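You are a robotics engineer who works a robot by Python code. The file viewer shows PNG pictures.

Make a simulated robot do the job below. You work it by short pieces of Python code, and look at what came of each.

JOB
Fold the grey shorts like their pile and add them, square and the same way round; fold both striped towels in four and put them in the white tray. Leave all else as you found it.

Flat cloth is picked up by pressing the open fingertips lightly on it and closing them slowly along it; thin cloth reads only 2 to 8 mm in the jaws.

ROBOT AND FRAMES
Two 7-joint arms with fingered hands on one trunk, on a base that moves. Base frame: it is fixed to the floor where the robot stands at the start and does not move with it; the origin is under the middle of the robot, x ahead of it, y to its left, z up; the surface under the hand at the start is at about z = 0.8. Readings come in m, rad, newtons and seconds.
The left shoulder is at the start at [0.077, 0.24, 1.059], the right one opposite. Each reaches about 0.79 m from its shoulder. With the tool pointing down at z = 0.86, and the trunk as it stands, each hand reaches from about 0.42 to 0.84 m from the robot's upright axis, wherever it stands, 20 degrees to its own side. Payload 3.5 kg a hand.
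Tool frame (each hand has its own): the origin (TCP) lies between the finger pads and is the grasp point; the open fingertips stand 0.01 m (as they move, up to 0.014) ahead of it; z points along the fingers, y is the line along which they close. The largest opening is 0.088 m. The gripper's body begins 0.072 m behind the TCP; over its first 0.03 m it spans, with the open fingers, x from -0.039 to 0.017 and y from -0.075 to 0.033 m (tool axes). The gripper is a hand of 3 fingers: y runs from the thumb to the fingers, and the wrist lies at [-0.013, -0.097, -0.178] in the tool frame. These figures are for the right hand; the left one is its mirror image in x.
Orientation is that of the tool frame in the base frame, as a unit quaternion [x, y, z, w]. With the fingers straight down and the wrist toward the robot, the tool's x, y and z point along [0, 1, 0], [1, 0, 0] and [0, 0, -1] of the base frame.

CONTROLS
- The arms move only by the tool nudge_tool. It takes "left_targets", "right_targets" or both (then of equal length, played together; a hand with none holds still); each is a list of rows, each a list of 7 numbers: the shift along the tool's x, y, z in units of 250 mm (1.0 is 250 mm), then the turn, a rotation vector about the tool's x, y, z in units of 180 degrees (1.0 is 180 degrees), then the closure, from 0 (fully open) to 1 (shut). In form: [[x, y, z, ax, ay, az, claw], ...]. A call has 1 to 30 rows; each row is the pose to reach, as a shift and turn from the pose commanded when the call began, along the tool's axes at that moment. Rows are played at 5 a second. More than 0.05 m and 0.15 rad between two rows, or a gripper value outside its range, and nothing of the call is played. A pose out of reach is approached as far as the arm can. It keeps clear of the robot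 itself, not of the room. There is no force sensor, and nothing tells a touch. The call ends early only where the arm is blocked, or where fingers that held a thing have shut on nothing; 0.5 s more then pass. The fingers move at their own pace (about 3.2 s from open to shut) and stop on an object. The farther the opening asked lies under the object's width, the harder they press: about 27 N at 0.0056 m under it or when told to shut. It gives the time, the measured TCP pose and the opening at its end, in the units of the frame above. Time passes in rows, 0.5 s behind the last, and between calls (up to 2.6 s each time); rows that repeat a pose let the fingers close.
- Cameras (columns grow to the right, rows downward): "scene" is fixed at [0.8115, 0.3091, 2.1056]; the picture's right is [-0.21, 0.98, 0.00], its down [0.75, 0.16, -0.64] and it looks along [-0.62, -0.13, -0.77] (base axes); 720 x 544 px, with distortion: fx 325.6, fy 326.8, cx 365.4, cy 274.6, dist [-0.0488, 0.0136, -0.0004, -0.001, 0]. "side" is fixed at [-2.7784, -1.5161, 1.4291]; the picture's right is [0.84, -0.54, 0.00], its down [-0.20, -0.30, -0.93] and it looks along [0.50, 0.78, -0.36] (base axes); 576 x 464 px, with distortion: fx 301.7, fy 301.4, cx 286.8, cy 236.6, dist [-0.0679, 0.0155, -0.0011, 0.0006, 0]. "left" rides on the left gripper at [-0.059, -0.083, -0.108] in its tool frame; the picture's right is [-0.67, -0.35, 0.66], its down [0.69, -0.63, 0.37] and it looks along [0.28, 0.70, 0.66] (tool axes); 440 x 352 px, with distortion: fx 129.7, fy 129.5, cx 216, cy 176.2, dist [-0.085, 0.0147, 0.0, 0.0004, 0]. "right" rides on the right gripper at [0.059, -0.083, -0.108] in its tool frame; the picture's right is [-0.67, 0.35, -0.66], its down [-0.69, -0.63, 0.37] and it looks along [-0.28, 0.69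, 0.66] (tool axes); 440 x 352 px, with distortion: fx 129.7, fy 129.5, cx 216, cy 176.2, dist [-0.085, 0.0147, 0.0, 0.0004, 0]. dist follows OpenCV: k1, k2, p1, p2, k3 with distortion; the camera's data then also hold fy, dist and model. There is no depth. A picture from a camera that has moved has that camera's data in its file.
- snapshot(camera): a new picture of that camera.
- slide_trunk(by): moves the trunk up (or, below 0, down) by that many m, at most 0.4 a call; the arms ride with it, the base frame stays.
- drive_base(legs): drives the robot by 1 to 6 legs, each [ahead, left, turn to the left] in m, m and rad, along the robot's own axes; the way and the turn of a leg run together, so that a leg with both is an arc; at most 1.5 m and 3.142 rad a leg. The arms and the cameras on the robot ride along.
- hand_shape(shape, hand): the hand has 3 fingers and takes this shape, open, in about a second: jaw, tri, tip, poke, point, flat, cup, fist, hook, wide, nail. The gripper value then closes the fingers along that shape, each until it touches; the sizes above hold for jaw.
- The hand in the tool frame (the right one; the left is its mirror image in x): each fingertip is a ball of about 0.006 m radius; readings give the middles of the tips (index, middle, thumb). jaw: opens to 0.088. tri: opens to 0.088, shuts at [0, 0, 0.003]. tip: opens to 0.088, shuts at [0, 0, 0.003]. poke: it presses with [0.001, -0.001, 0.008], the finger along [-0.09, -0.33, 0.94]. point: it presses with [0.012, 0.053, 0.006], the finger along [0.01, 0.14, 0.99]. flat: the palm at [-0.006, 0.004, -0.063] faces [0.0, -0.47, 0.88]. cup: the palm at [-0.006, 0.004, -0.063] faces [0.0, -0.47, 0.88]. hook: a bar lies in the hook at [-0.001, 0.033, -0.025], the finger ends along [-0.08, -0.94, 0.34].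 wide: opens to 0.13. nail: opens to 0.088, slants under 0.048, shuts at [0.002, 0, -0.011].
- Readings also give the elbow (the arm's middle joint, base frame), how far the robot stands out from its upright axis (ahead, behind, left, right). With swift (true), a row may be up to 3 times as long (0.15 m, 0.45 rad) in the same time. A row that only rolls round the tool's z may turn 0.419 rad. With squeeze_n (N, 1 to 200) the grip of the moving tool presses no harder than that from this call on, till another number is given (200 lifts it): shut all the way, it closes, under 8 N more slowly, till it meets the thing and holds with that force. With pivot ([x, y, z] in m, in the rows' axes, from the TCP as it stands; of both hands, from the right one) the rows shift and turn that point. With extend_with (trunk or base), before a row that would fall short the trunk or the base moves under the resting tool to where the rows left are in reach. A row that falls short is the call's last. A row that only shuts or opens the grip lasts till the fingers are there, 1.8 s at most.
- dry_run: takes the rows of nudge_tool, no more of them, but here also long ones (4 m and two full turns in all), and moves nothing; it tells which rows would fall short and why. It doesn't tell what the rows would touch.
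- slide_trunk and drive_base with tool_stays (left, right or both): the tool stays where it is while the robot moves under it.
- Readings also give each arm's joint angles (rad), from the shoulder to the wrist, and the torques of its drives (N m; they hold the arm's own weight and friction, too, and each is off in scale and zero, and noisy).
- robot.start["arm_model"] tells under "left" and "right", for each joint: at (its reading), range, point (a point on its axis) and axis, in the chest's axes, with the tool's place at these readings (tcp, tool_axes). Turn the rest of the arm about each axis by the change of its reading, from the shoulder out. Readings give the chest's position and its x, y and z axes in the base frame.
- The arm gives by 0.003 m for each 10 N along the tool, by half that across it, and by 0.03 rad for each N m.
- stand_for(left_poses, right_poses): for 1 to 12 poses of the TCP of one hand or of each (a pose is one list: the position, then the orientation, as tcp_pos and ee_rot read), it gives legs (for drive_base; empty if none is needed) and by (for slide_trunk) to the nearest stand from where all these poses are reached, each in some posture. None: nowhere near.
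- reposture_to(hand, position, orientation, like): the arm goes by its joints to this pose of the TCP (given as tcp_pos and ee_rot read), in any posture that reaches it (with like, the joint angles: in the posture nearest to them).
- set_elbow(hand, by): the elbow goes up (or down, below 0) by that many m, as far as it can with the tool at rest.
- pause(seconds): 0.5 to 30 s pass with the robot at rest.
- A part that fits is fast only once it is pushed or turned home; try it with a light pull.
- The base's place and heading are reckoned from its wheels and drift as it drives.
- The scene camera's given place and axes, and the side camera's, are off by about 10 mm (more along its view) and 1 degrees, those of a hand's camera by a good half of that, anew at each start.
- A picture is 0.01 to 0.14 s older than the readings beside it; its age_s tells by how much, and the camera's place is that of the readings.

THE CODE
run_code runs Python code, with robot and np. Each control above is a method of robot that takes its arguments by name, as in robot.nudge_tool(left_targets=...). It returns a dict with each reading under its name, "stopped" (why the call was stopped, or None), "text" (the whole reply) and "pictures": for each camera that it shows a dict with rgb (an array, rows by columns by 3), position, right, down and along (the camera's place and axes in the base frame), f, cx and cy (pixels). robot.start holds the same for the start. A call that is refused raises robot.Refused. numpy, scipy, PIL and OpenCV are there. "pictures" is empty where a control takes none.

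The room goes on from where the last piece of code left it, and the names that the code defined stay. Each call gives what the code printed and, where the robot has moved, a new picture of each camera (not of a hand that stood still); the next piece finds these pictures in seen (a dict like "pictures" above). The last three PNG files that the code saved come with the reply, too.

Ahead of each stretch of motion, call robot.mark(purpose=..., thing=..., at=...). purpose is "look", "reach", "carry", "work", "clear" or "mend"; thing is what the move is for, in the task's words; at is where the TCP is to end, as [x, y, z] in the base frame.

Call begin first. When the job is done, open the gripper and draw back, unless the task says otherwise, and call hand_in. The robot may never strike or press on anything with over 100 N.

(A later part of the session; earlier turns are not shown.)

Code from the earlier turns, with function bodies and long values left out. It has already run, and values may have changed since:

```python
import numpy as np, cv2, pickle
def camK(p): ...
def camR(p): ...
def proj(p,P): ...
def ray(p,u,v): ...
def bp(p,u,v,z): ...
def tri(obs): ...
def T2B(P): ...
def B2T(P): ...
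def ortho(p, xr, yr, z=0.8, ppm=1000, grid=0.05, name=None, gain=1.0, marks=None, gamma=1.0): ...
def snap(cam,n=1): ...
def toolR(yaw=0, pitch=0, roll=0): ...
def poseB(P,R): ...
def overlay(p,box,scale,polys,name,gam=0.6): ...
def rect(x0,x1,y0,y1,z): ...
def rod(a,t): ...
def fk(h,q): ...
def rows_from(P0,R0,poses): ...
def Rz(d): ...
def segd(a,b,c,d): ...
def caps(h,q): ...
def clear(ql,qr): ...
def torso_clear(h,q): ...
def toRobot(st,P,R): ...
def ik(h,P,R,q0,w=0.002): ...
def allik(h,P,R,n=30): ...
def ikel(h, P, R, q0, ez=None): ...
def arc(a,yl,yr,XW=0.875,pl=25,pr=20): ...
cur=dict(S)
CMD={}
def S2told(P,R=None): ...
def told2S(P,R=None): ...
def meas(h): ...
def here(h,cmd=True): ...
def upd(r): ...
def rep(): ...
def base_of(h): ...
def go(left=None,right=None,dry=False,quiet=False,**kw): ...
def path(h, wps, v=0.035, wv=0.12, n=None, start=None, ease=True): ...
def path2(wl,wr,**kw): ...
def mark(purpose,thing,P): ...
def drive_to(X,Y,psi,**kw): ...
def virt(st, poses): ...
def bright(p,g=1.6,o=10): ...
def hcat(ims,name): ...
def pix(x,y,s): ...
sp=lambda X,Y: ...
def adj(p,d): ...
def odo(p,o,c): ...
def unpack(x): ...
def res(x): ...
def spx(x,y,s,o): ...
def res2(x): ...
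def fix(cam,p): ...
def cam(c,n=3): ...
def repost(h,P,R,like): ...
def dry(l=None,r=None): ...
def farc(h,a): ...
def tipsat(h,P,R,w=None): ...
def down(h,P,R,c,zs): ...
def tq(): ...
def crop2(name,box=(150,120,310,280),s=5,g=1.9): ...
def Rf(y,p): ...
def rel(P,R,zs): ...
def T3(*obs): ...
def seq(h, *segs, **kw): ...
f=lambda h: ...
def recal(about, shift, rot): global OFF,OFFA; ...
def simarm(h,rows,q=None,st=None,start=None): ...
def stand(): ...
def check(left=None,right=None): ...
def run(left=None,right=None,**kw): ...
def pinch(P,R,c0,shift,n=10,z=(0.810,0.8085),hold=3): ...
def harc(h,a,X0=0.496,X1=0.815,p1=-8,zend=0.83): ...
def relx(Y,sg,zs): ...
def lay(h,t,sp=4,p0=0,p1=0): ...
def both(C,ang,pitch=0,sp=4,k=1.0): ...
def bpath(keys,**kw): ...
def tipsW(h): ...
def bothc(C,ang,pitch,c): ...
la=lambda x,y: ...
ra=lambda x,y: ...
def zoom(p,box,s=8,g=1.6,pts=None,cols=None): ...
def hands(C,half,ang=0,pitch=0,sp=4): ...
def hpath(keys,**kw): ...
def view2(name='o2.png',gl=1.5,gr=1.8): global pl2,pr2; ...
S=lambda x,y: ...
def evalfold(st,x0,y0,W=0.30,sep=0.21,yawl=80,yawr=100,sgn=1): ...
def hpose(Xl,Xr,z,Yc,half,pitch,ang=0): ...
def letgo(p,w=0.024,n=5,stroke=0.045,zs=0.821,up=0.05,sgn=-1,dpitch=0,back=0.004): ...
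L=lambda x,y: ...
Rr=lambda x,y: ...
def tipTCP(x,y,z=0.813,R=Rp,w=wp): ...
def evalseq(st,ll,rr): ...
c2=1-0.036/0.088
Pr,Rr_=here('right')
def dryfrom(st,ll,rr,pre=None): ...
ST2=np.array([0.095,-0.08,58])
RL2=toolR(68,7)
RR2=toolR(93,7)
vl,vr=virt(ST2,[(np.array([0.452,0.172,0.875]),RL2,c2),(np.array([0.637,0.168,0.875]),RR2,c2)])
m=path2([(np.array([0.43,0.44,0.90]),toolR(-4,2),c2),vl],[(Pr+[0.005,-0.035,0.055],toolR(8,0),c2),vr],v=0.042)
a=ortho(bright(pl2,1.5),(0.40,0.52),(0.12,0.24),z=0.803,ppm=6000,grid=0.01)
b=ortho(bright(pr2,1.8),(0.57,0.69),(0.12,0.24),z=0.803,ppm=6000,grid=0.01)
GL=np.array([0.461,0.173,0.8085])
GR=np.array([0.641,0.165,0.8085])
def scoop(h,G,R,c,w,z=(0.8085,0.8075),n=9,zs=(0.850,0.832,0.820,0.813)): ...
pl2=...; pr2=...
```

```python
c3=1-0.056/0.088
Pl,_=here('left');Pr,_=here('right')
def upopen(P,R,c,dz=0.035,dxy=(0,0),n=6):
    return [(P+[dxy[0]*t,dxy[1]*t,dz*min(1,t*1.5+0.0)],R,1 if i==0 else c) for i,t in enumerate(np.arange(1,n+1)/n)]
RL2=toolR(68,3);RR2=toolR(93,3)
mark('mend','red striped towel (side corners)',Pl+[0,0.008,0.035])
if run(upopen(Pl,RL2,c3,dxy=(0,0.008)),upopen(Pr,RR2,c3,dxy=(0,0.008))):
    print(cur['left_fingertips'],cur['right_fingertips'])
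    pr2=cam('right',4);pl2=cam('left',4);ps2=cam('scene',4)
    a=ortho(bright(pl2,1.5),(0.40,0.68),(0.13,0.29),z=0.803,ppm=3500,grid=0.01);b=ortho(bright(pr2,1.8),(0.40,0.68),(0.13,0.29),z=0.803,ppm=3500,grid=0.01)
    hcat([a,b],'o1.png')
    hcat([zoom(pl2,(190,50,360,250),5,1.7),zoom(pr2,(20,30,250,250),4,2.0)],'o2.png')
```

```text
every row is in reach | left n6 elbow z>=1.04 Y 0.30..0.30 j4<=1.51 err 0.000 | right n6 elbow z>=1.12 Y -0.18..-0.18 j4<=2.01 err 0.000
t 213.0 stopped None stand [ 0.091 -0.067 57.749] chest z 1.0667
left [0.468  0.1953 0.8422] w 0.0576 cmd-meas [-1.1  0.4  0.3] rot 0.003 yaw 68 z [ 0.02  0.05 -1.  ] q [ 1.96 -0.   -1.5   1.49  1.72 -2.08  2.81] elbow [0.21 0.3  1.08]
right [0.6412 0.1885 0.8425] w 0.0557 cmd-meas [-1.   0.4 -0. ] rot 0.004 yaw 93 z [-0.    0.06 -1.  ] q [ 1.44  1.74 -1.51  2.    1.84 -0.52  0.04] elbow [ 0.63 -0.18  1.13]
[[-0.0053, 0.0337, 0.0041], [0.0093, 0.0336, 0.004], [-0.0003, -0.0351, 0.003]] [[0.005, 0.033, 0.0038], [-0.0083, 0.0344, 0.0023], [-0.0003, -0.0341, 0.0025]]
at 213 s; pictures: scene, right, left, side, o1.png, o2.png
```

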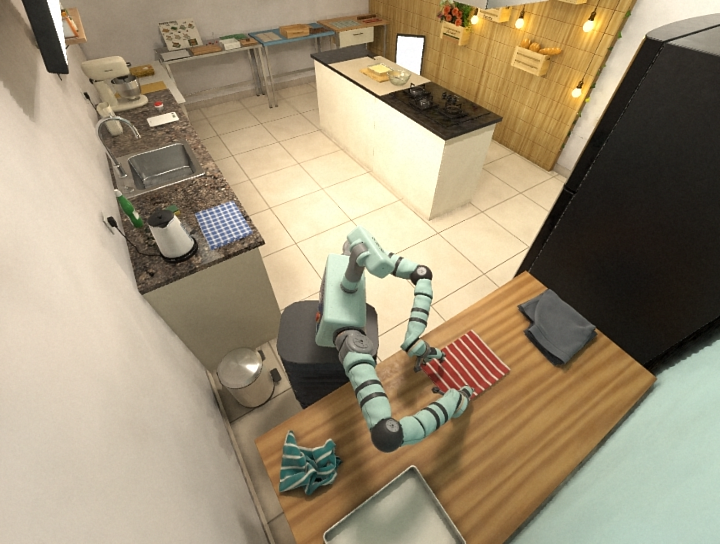

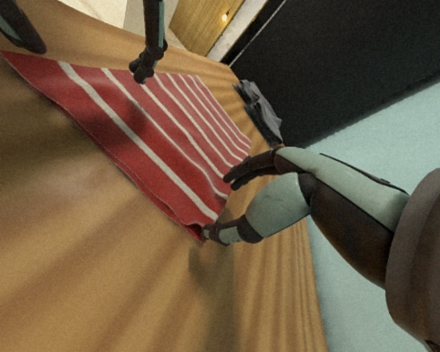

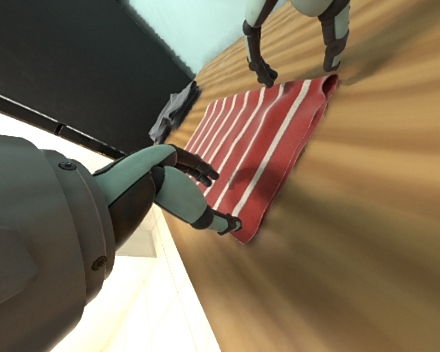

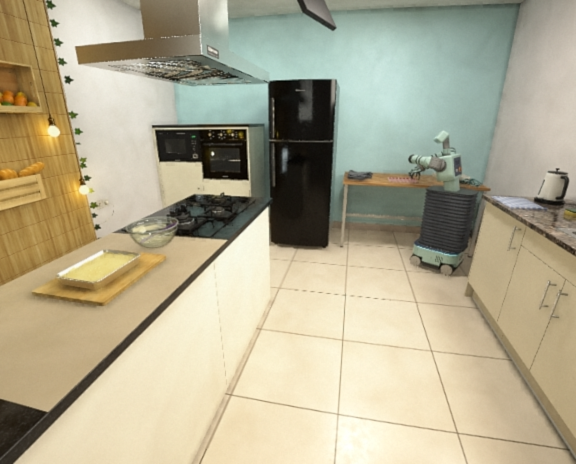

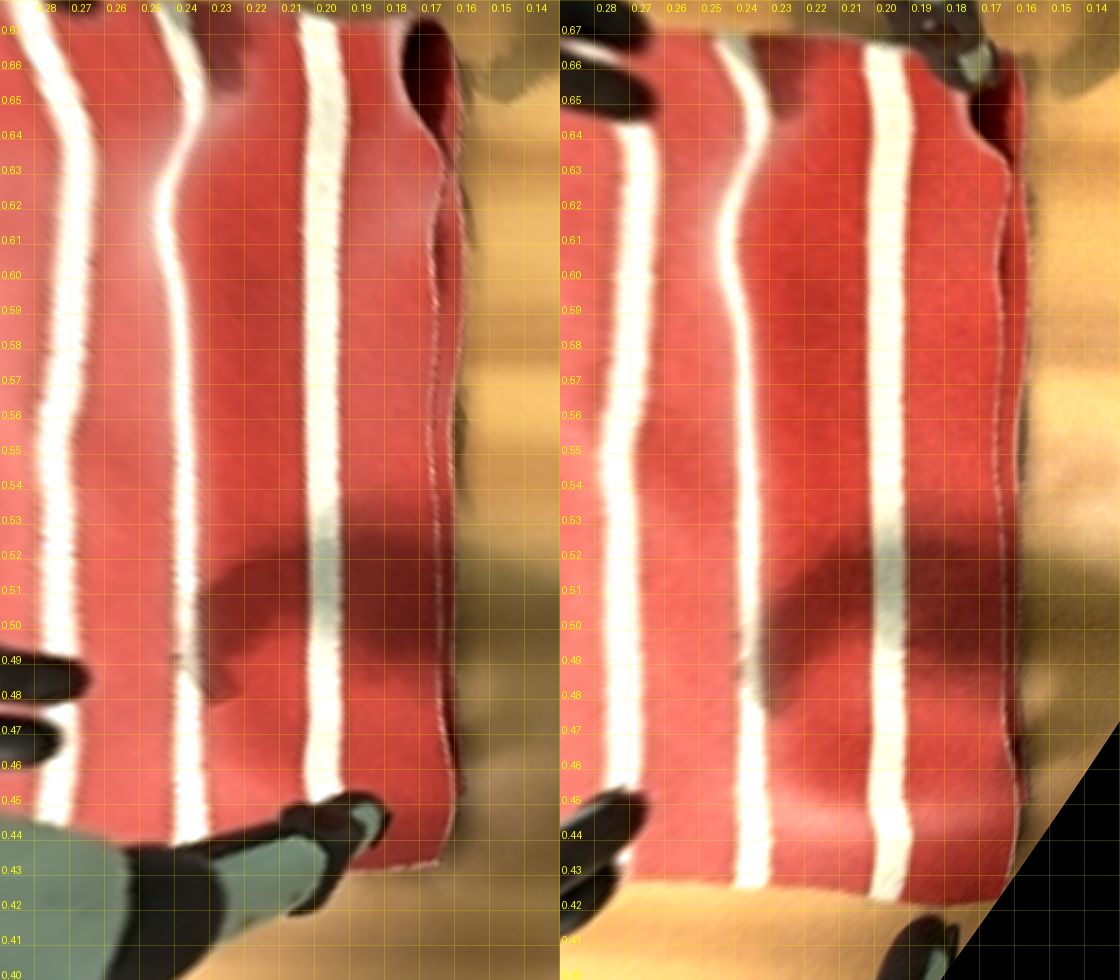

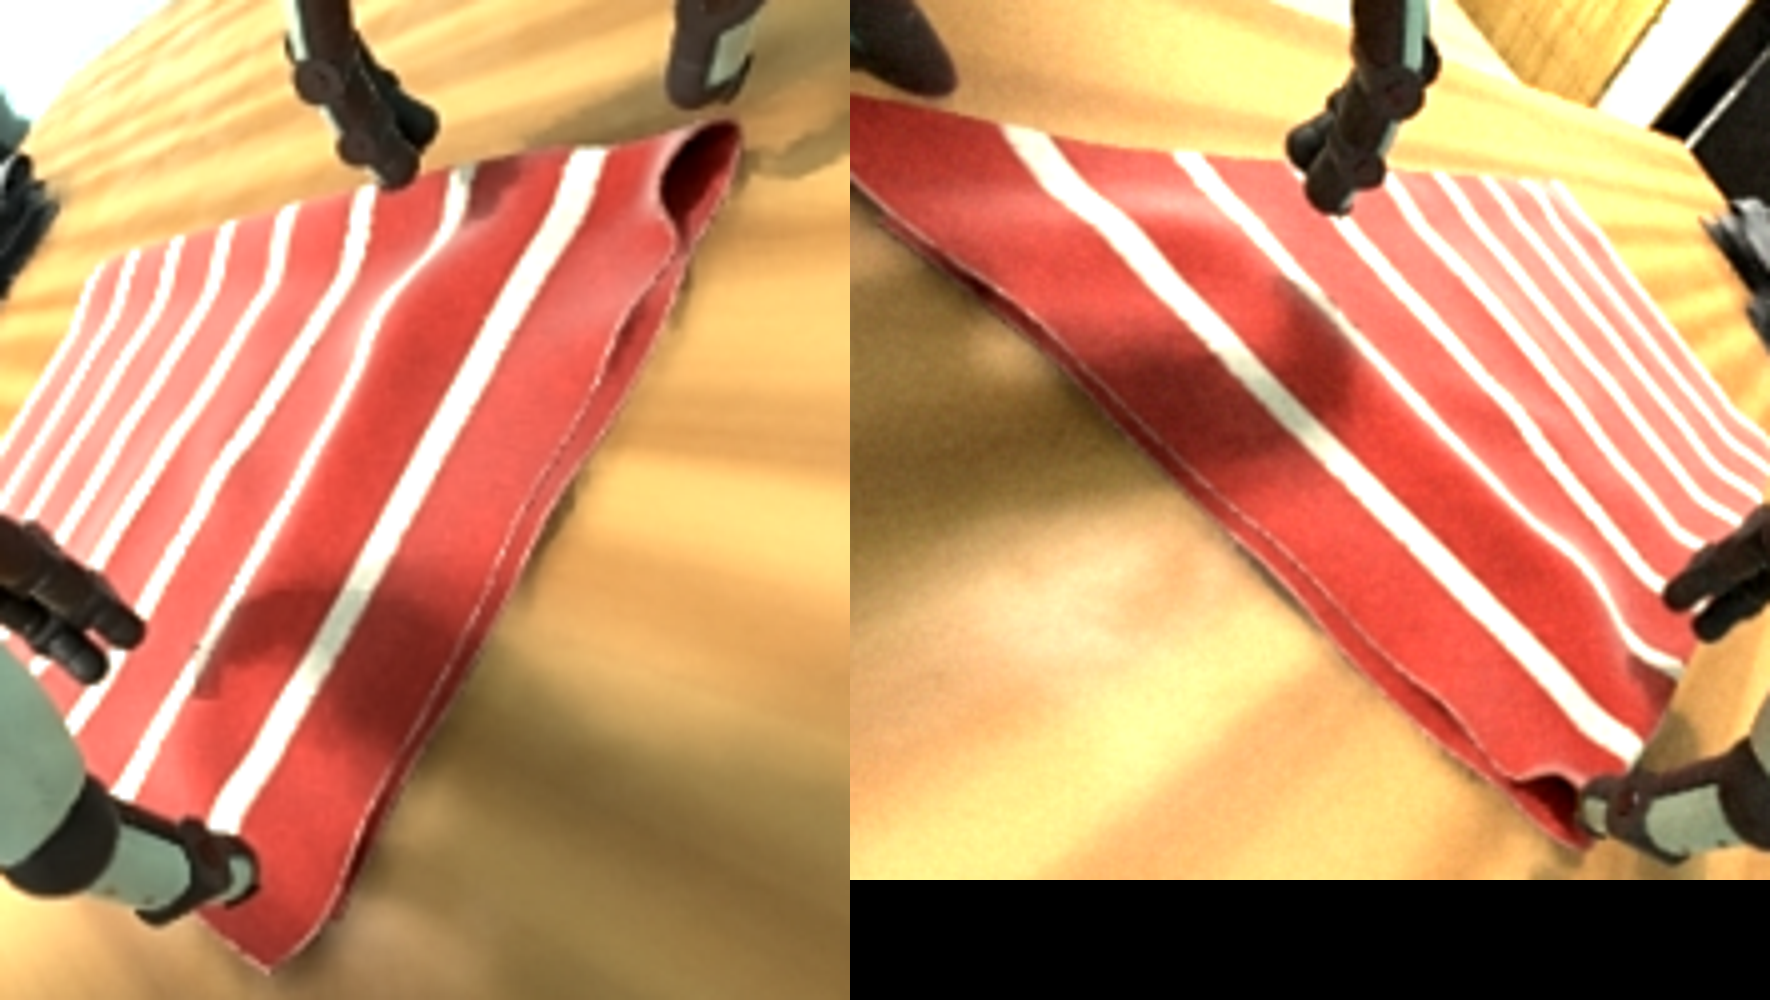

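```python
RL2=toolR(70,2.5);RR2=toolR(92,8);c4=1-0.040/0.088
dl=np.array([np.cos(np.deg2rad(70)),np.sin(np.deg2rad(70)),0])
GL=np.array([0.463,0.161,0.8075])+dl*(0.035-0.009);GR=np.array([0.649,0.151+0.026-0.001,0.8135])
print(GL,GR)
ll=path('left',[(np.r_[GL[:2],0.826],RL2,c3),(np.r_[GL[:2],0.814],RL2,c3)],n=4)+down('left',GL,RL2,c3,[0.810,0.8075])
rr=path('right',[(np.r_[GR[:2],0.834],RR2,c4),(np.r_[GR[:2],0.820],RR2,c4)],n=4)+down('right',GR,RR2,c4,[0.816,0.8135])
mark('mend','red striped towel (side corners)',GL)
def look4(n1='o1.png'):
    global pr2,pl2
    print(cur['left_fingertips'],cur['right_fingertips'])
    pr2=cam('right',4);pl2=cam('left',4)
    hcat([zoom(pl2,(190,160,280,250),9,1.7),zoom(pr2,(155,160,245,250),9,2.0)],'o1.png')
    hcat([zoom(pr2,(0,0,150,110),6,2.0),zoom(pl2,(240,20,370,130),6,1.7)],'o2.png')
if run(ll,rr): look4()
```

```text
[0.47189252 0.18543201 0.8075    ] [0.649  0.176  0.8135]
every row is in reach | left n6 elbow z>=1.06 Y 0.28..0.29 j4<=1.49 err 0.000 | right n6 elbow z>=1.12 Y -0.20..-0.19 j4<=2.03 err 0.000
t 214.6 stopped None stand [ 0.09  -0.068 57.749] chest z 1.0669
left [0.4728 0.1842 0.8107] w 0.0573 cmd-meas [-0.9  1.3 -3.2] rot 0.011 yaw 70 z [ 0.01  0.03 -1.  ] q [ 1.9  -0.08 -1.53  1.4   1.68 -2.05  2.82] elbow [0.22 0.28 1.06]
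right [0.6501 0.1756 0.8139] w 0.0374 cmd-meas [-1.1  0.4 -0.4] rot 0.003 yaw 92 z [-0.01  0.14 -0.99] q [ 1.33  1.76 -1.54  1.99  1.86 -0.29 -0.15] elbow [ 0.63 -0.19  1.12]
[[-0.0053, 0.0337, 0.0041], [0.0086, 0.034, 0.0029], [-0.0003, -0.0351, 0.003]] [[0.0049, 0.0256, 0.0038], [-0.0092, 0.0266, 0.0034], [0.0, -0.0259, 0.003]]
at 215 s; pictures: scene, right, left, side, o1.png, o2.png
```

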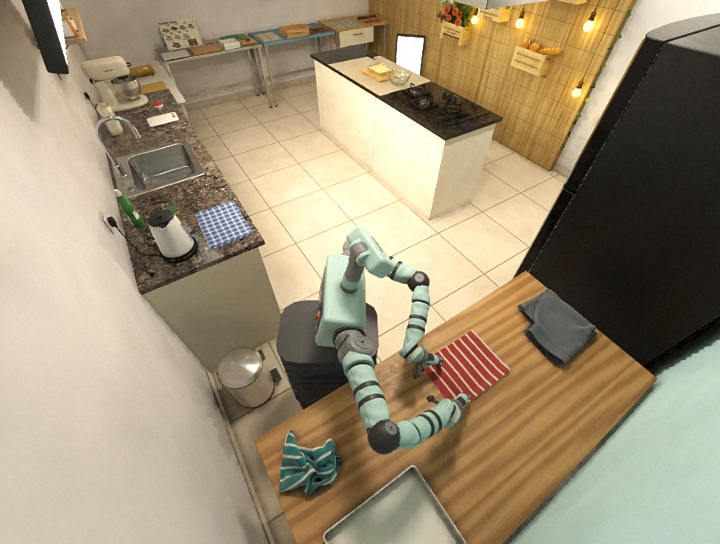

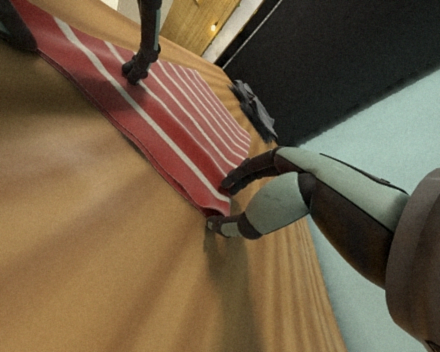

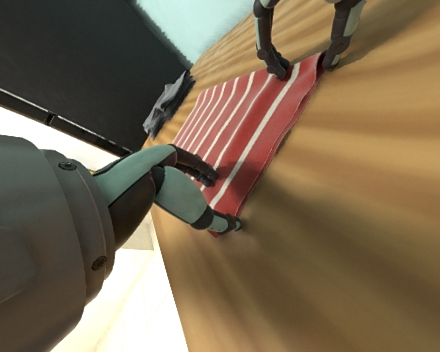

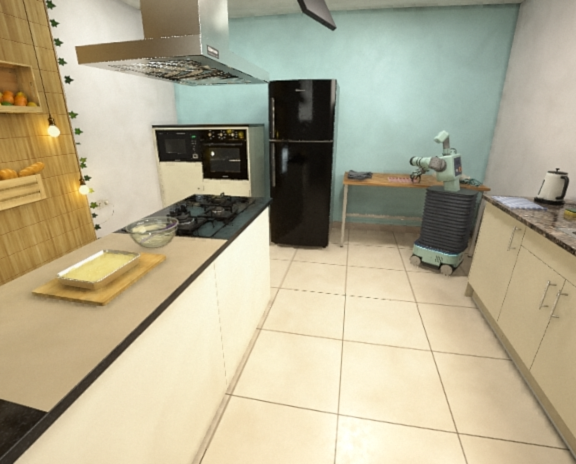

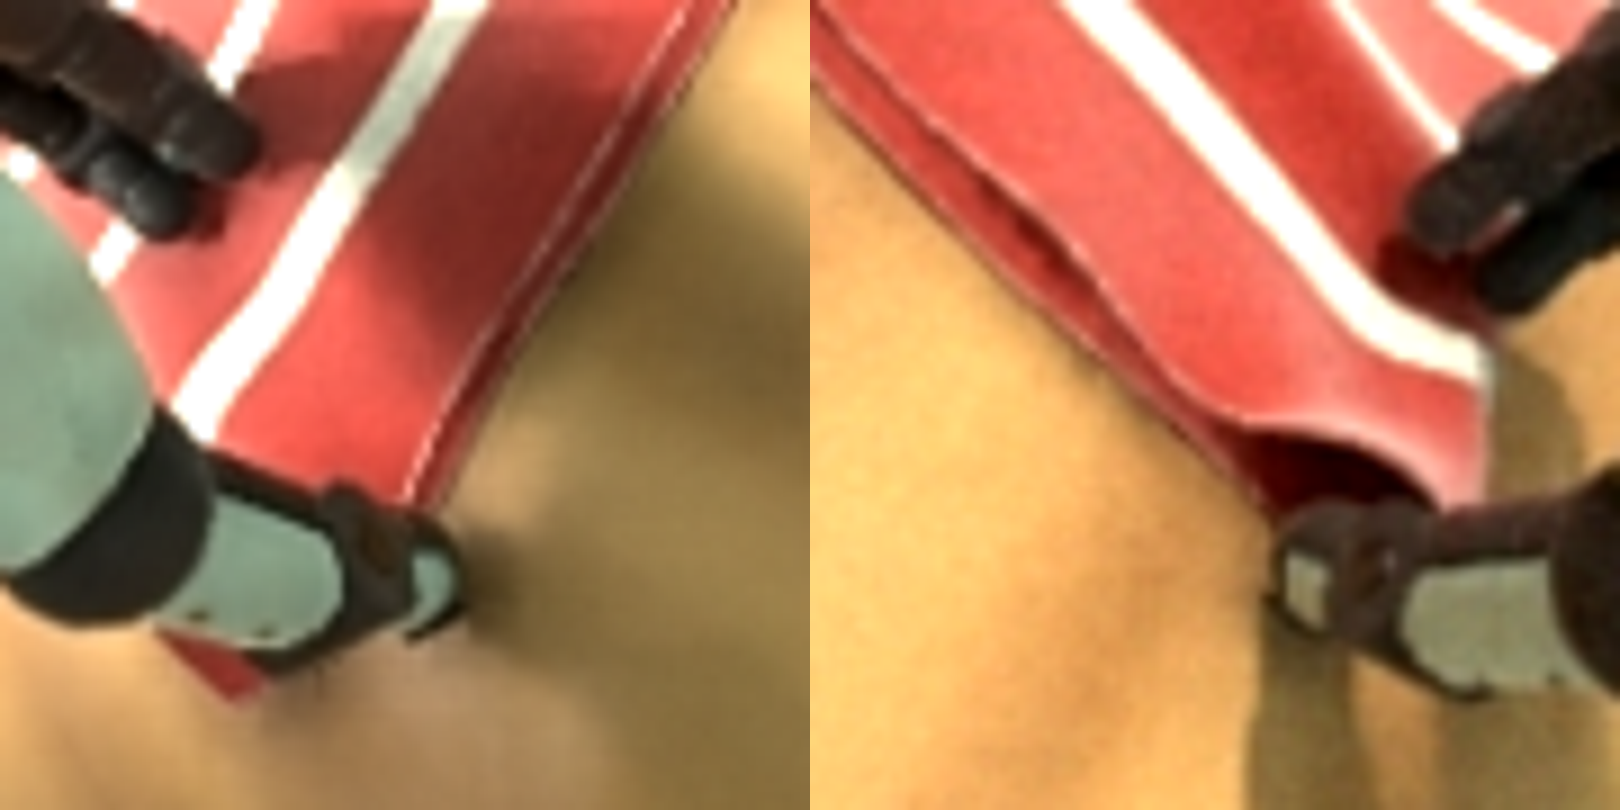

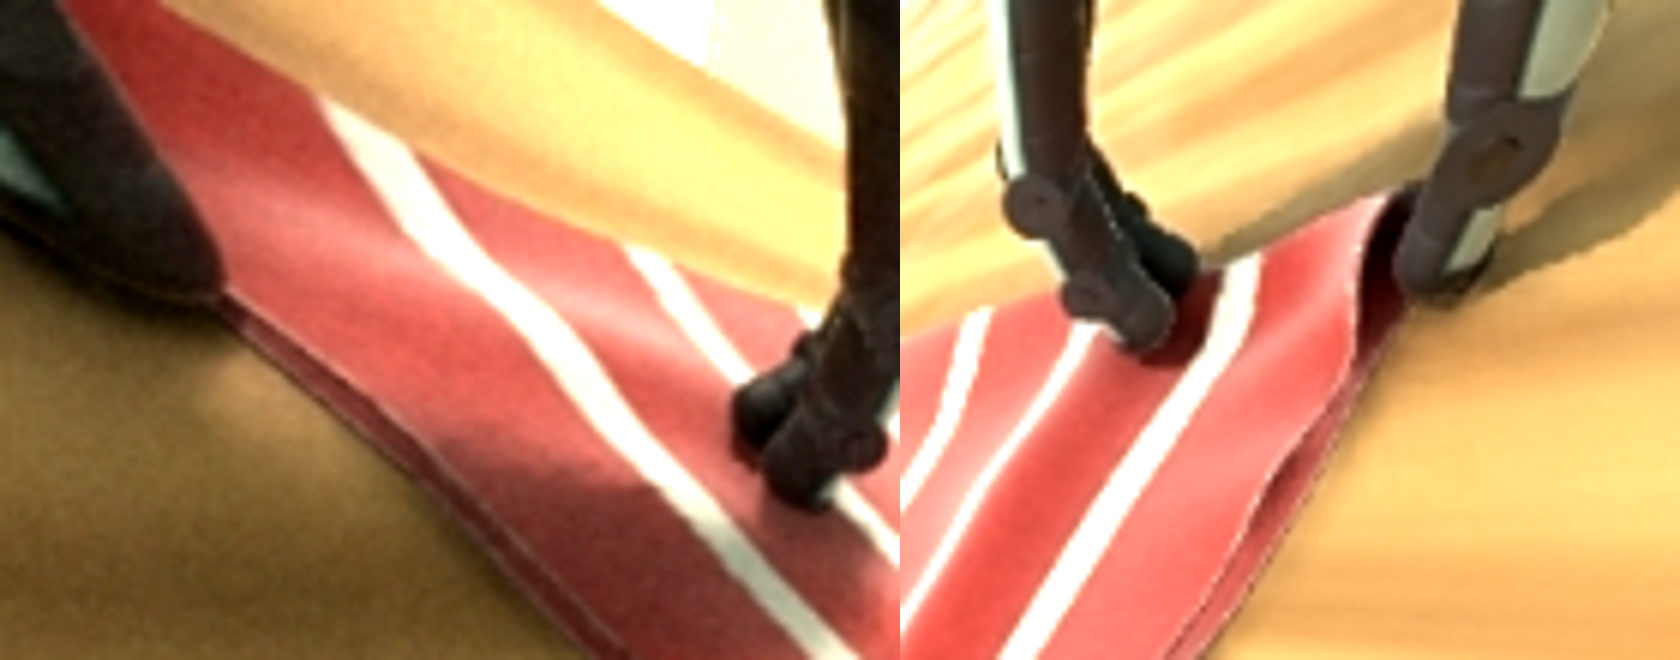

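```python
def pinch2(P,yaw,p0,p1,c0,shift,n,z,hold=3):
    out=[];d=np.array([np.cos(np.deg2rad(yaw)),np.sin(np.deg2rad(yaw)),0])
    for i in range(1,n+1):
        t=i/n;Q=np.array(P,float)+d*shift*t;Q[2]=z[0]+(z[1]-z[0])*t
        out.append((Q,toolR(yaw,p0+(p1-p0)*t),c0+(1-c0)*t))
    return out+[out[-1]]*hold
ll=pinch2(GL,70,2.5,4.5,c3,0.027,14,(0.8075,0.8075));rr=pinch2(GR,92,8,7,c4,0.016,14,(0.8135,0.811))
if run(ll,rr): look4()
```

```text
every row is in reach | left n17 elbow z>=1.05 Y 0.28..0.29 j4<=1.42 err 0.000 | right n17 elbow z>=1.11 Y -0.19..-0.18 j4<=2.00 err 0.000
t 218.2 stopped None stand [ 0.09  -0.068 57.754] chest z 1.0668
left [0.4819 0.2103 0.8096] w 0.0091 cmd-meas [-0.8  0.5 -2.1] rot 0.009 yaw 70 z [ 0.03  0.08 -1.  ] q [ 1.89 -0.06 -1.54  1.37  1.61 -2.02  2.77] elbow [0.22 0.29 1.06]
right [0.6495 0.1917 0.8112] w 0.0034 cmd-meas [-1.1  0.3 -0.2] rot 0.006 yaw 92 z [-0.01  0.13 -0.99] q [ 1.36  1.7  -1.54  1.96  1.79 -0.33 -0.05] elbow [ 0.63 -0.18  1.12]
[[-0.0041, 0.0099, 0.0024], [0.0086, 0.011, 0.0014], [0.0014, -0.0039, -0.0008]] [[0.0057, 0.0047, 0.0029], [-0.0083, 0.0074, 0.0028], [-0.0018, 0.0008, -0.0009]]
at 219 s; pictures: scene, right, left, side, o1.png, o2.png
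```

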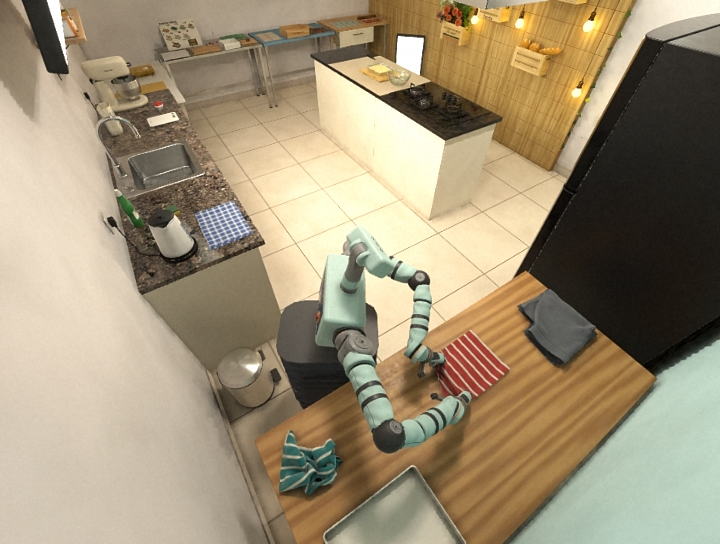

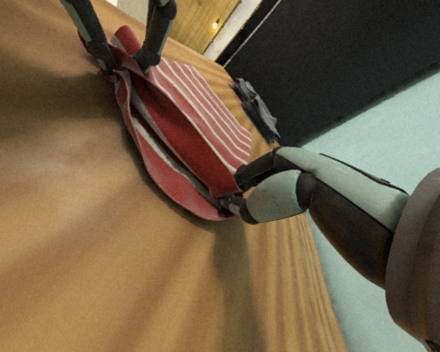

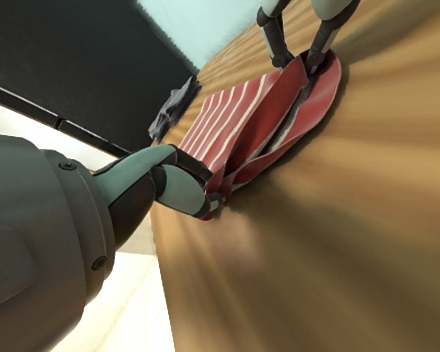

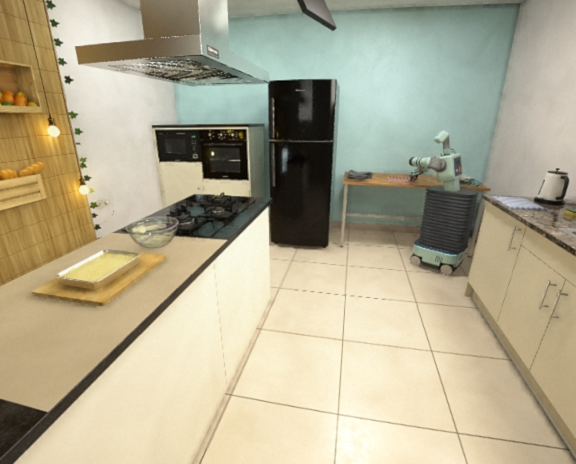

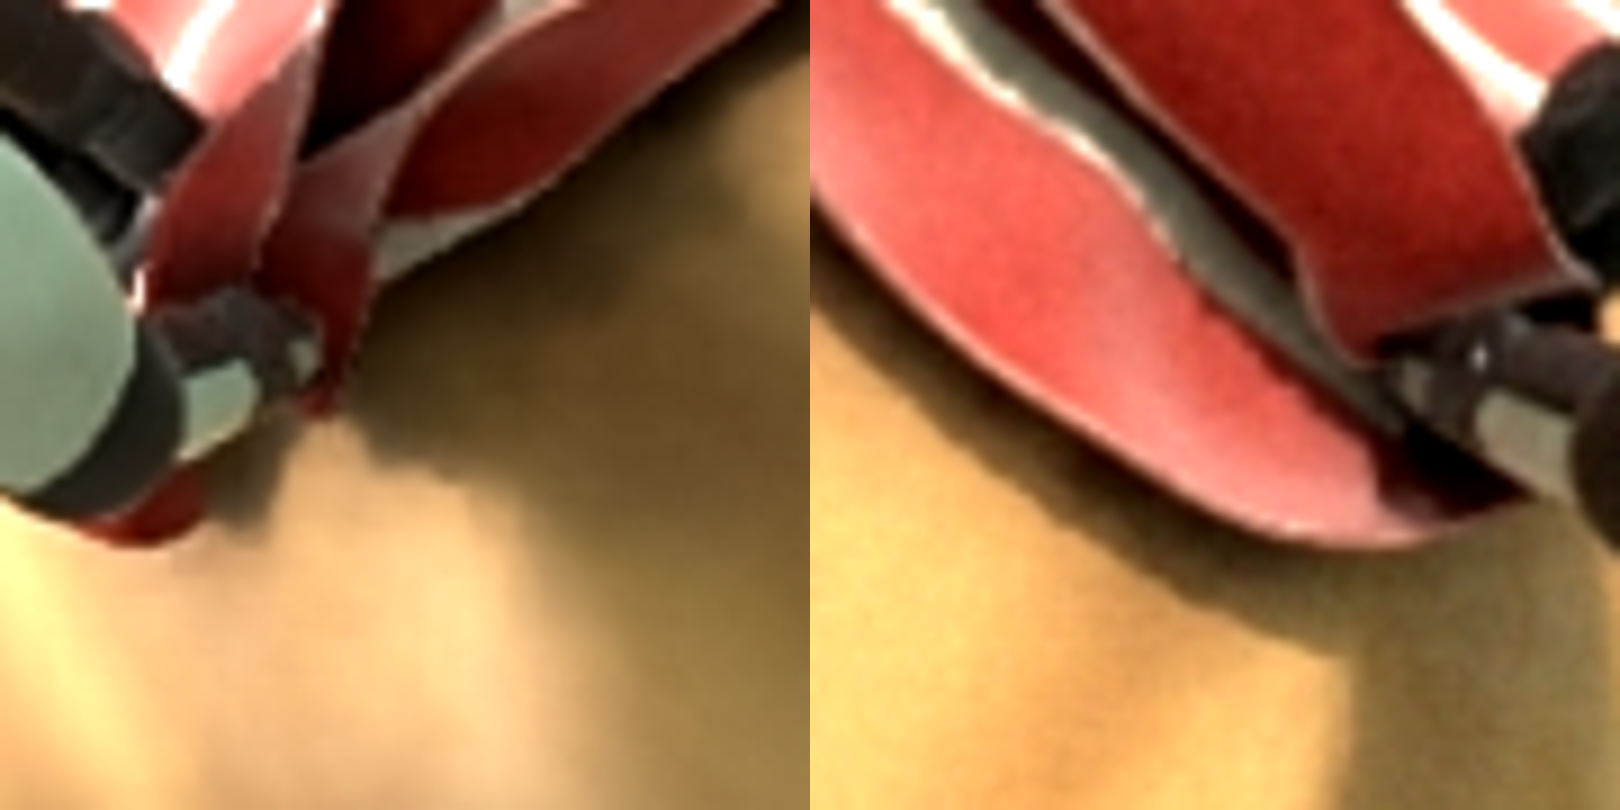

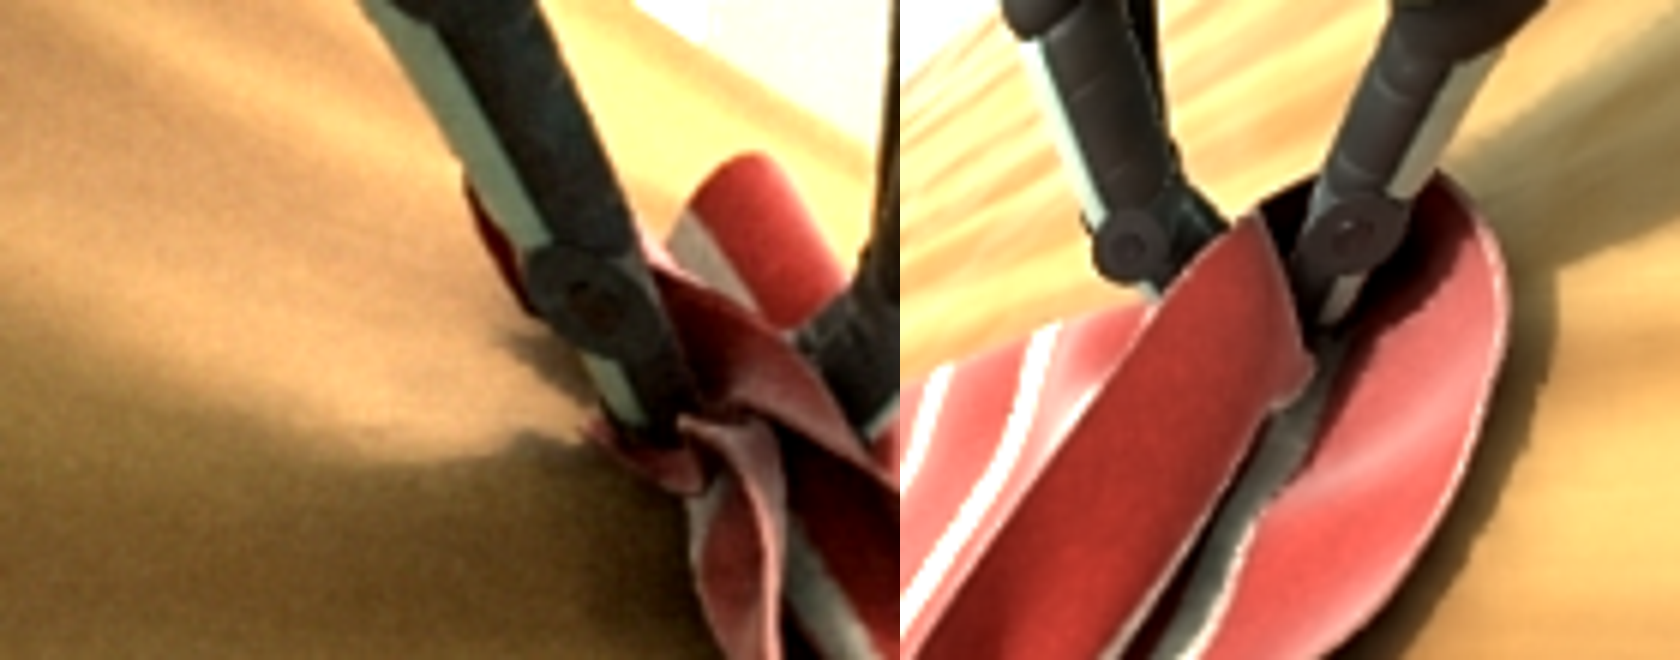

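```python
def lp(x,y,h,yaw=72,p=5): return (np.array([x,y,0.805+h]),toolR(yaw,p),1)
wl1=[lp(0.483,0.255,0.042,72),lp(0.485,0.312,0.098,76)];wl2=[lp(0.487,0.345,0.072,78),lp(0.488,0.381,0.035,78)]
wr1=[lp(0.650,0.245,0.050,92,7),lp(0.652,0.308,0.113,92,7)];wr2=[lp(0.654,0.348,0.079,92,7),lp(0.655,0.391,0.035,92,7)]
l1=path('left',wl1,n=8);r1=path('right',wr1,n=8)
ll=l1+path('left',wl2,start=l1[-1],n=7);rr=r1+path('right',wr2,start=r1[-1],n=7)
mark('work','red striped towel (second fold)',wl2[-1][0])
if run(ll,rr):
    view2()
    ps2=cam('scene',3);ortho(bright(ps2,1.3),(0.35,0.8),(0.1,0.6),z=0.806,ppm=1800,grid=0.02,name='o3.png')
```

```text
every row is in reach | left n15 elbow z>=1.06 Y 0.29..0.35 j4<=1.40 err 0.000 | right n15 elbow z>=1.07 Y -0.17..-0.00 j4<=1.96 err 0.000
t 223.1 stopped None stand [ 0.091 -0.065 57.749] chest z 1.0663
left [0.489  0.3804 0.8397] w 0.0072 cmd-meas [-1.   0.6  0.3] rot 0.002 yaw 78 z [ 0.02  0.09 -1.  ] q [ 1.84  0.17 -1.47  1.18  1.49 -1.87  2.41] elbow [0.18 0.35 1.06]
right [0.6563 0.3914 0.8401] w 0.003 cmd-meas [-1.3 -0.4 -0.1] rot 0.005 yaw 92 z [-0.01  0.12 -0.99] q [ 1.56  1.12 -1.44  1.32  1.94 -0.64  0.03] elbow [ 0.63 -0.01  1.08]
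at 225 s; pictures: scene, right, left, side, o2.png, o3.png
```

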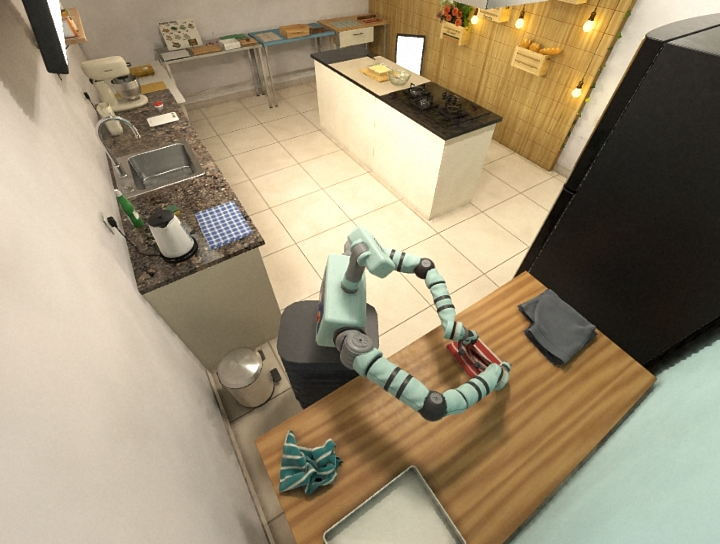

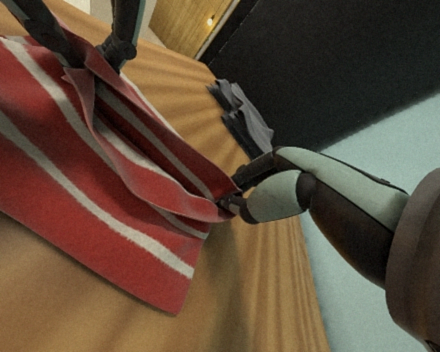

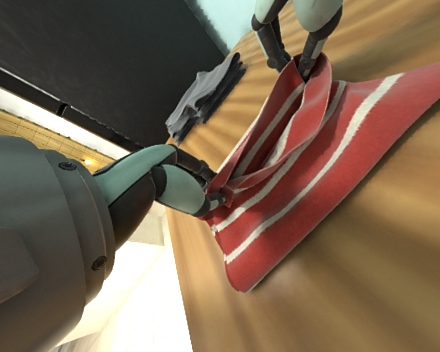

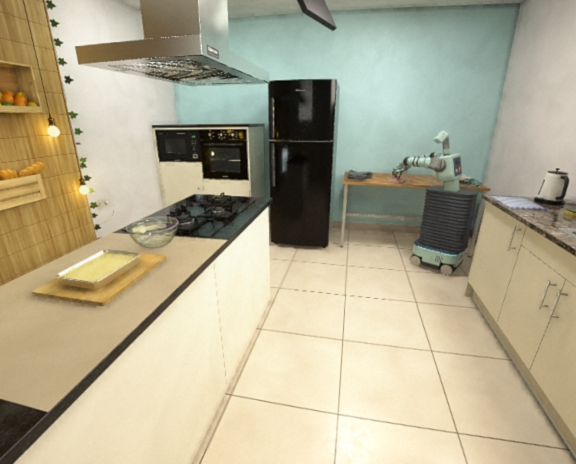

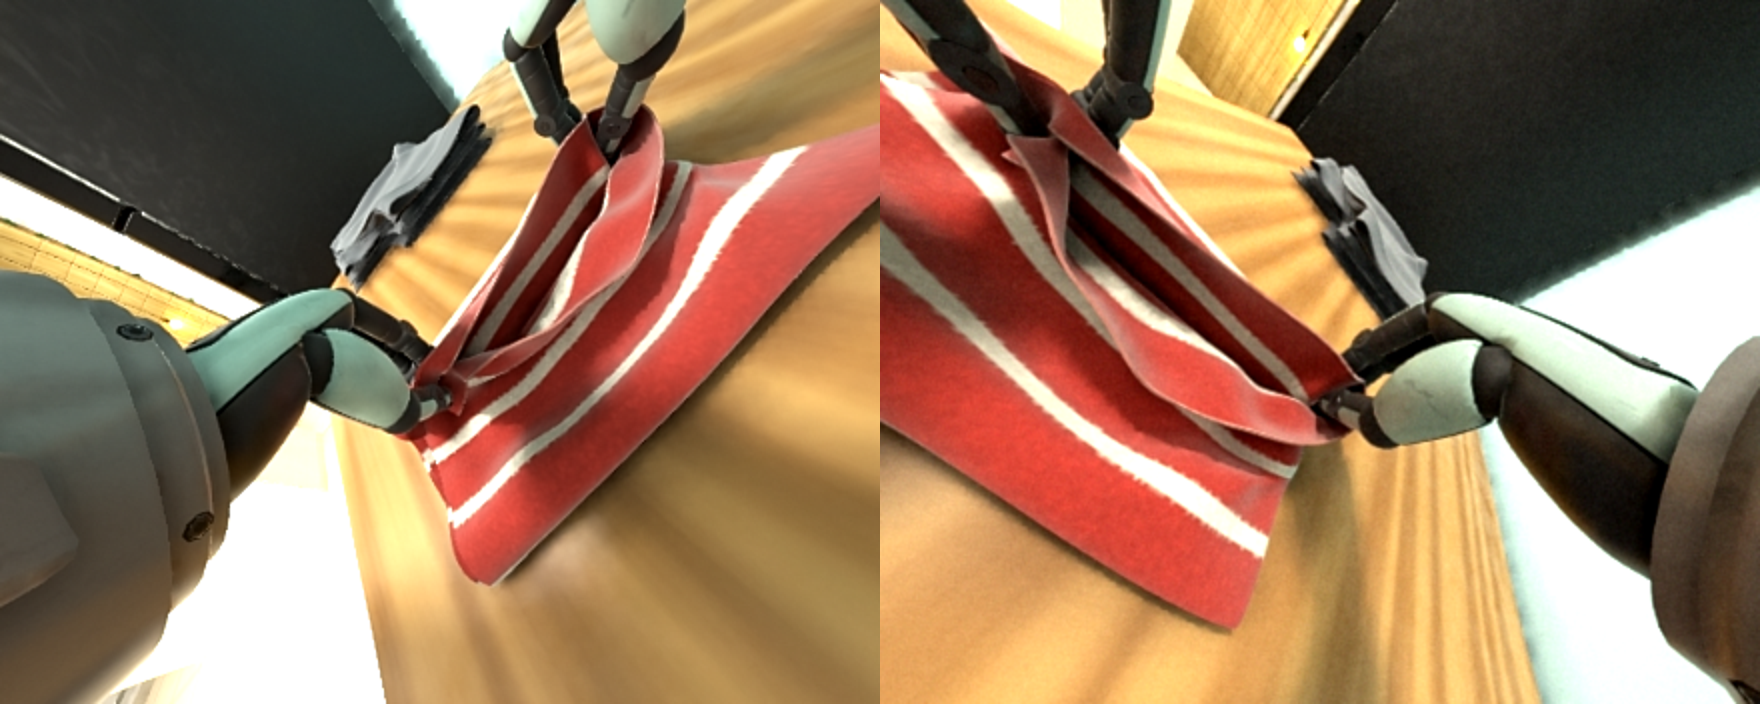

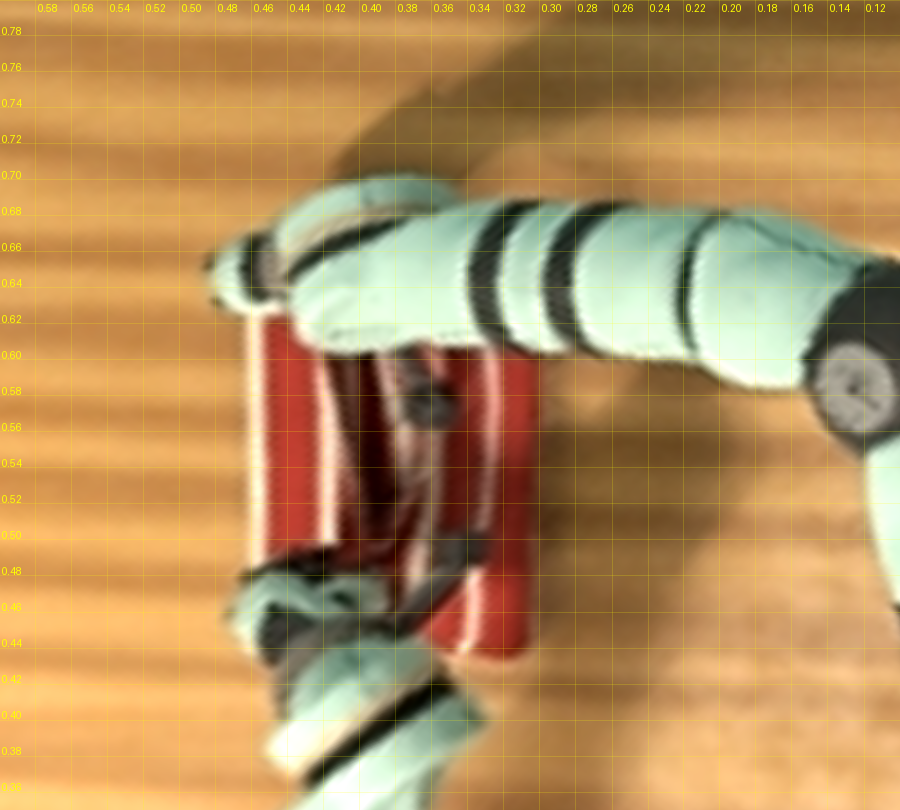

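```python
a=ortho(bright(pl2,1.5),(0.41,0.69),(0.28,0.44),z=0.812,ppm=3500,grid=0.01);b=ortho(bright(pr2,1.8),(0.41,0.69),(0.28,0.44),z=0.812,ppm=3500,grid=0.01);c_=ortho(bright(ps2,1.3),(0.41,0.69),(0.28,0.49),z=0.812,ppm=3500,grid=0.01)
hcat([a,b,c_],'o1.png')
L=lambda x,y:(pl2,pix(x,y,2));Rr=lambda x,y:(pr2,pix(x-880,y,2))
print('s5 far end',T3(L(790,152),Rr(1265,548)));print('s6 far end',T3(L(685,162),Rr(1293,472)))
```

```text
s5 far end (array([0.6712, 0.3292, 0.8119]), [array([ 1.9, -0.5]), array([ 0.3, -1.1])])
s6 far end (array([0.6659, 0.3629, 0.8183]), [array([0.8, 0.1]), array([ 0.3, -0.6])])
at 225 s; pictures: o1.png
```

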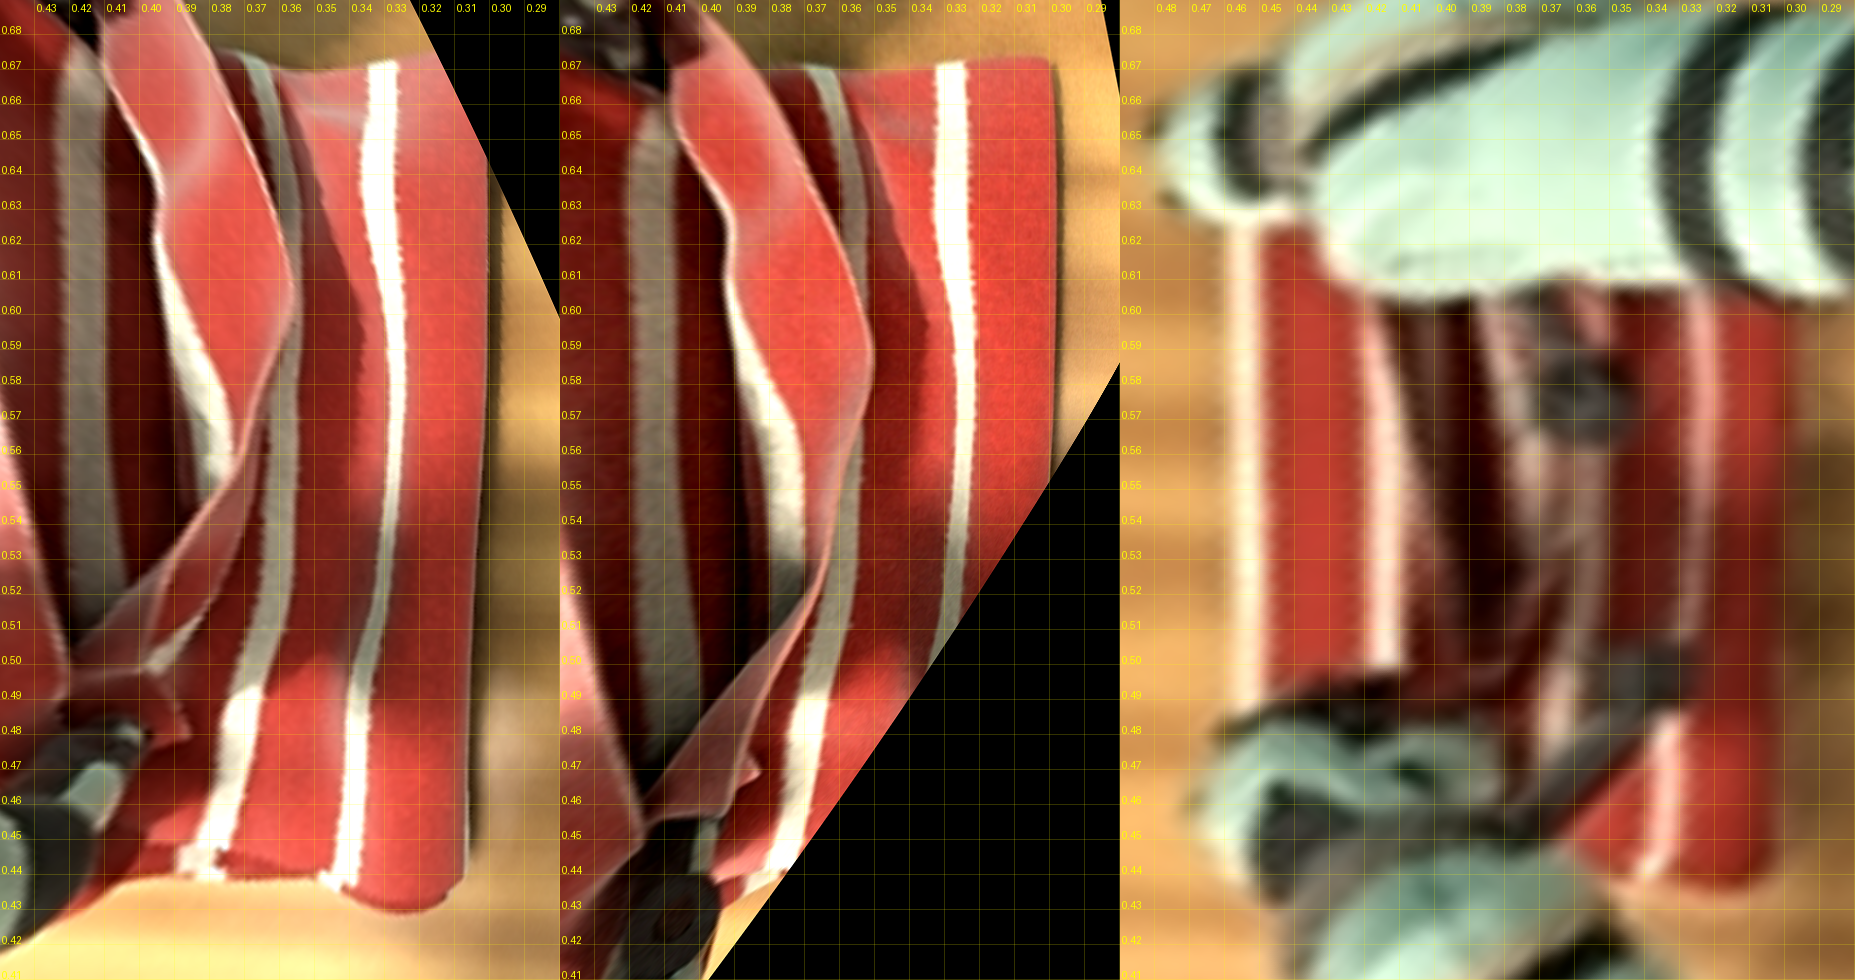

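```python
wl1=[lp(0.487,0.365,0.075,78),lp(0.486,0.348,0.103,78)];wl2=[lp(0.487,0.383,0.064,78),lp(0.488,0.405,0.035,78)]
wr1=[lp(0.653,0.372,0.085,92,7),lp(0.652,0.348,0.118,92,7)];wr2=[lp(0.653,0.392,0.070,92,7),lp(0.653,0.418,0.036,92,7)]
l1=path('left',wl1,n=5);r1=path('right',wr1,n=5)
ll=l1+path('left',wl2,start=l1[-1],n=7);rr=r1+path('right',wr2,start=r1[-1],n=7)
mark('mend','red striped towel (second fold)',wl2[-1][0])
if run(ll,rr):
    view2();ps2=cam('scene',3)
    a=ortho(bright(pl2,1.5),(0.41,0.69),(0.29,0.45),z=0.812,ppm=3500,grid=0.01);b=ortho(bright(pr2,1.8),(0.41,0.69),(0.29,0.45),z=0.812,ppm=3500,grid=0.01);c_=ortho(bright(ps2,1.3),(0.41,0.69),(0.29,0.50),z=0.808,ppm=3500,grid=0.01)
    hcat([a,b,c_],'o1.png')
```

```text
every row is in reach | left n12 elbow z>=1.06 Y 0.35..0.36 j4<=1.29 err 0.000 | right n12 elbow z>=1.07 Y -0.05..0.02 j4<=1.56 err 0.000
t 228.3 stopped None stand [ 0.091 -0.065 57.749] chest z 1.0666
left [0.4891 0.4047 0.8396] w 0.0072 cmd-meas [-1.1  0.3  0.4] rot 0.002 yaw 78 z [ 0.02  0.09 -1.  ] q [ 1.81  0.19 -1.45  1.13  1.44 -1.83  2.33] elbow [0.17 0.35 1.06]
right [0.6544 0.4187 0.8408] w 0.003 cmd-meas [-1.4 -0.7  0.2] rot 0.006 yaw 92 z [-0.01  0.12 -0.99] q [ 1.57  1.03 -1.42  1.19  1.97 -0.68 -0.01] elbow [0.62 0.02 1.07]
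at 230 s; pictures: scene, right, left, side, o2.png, o1.png
```

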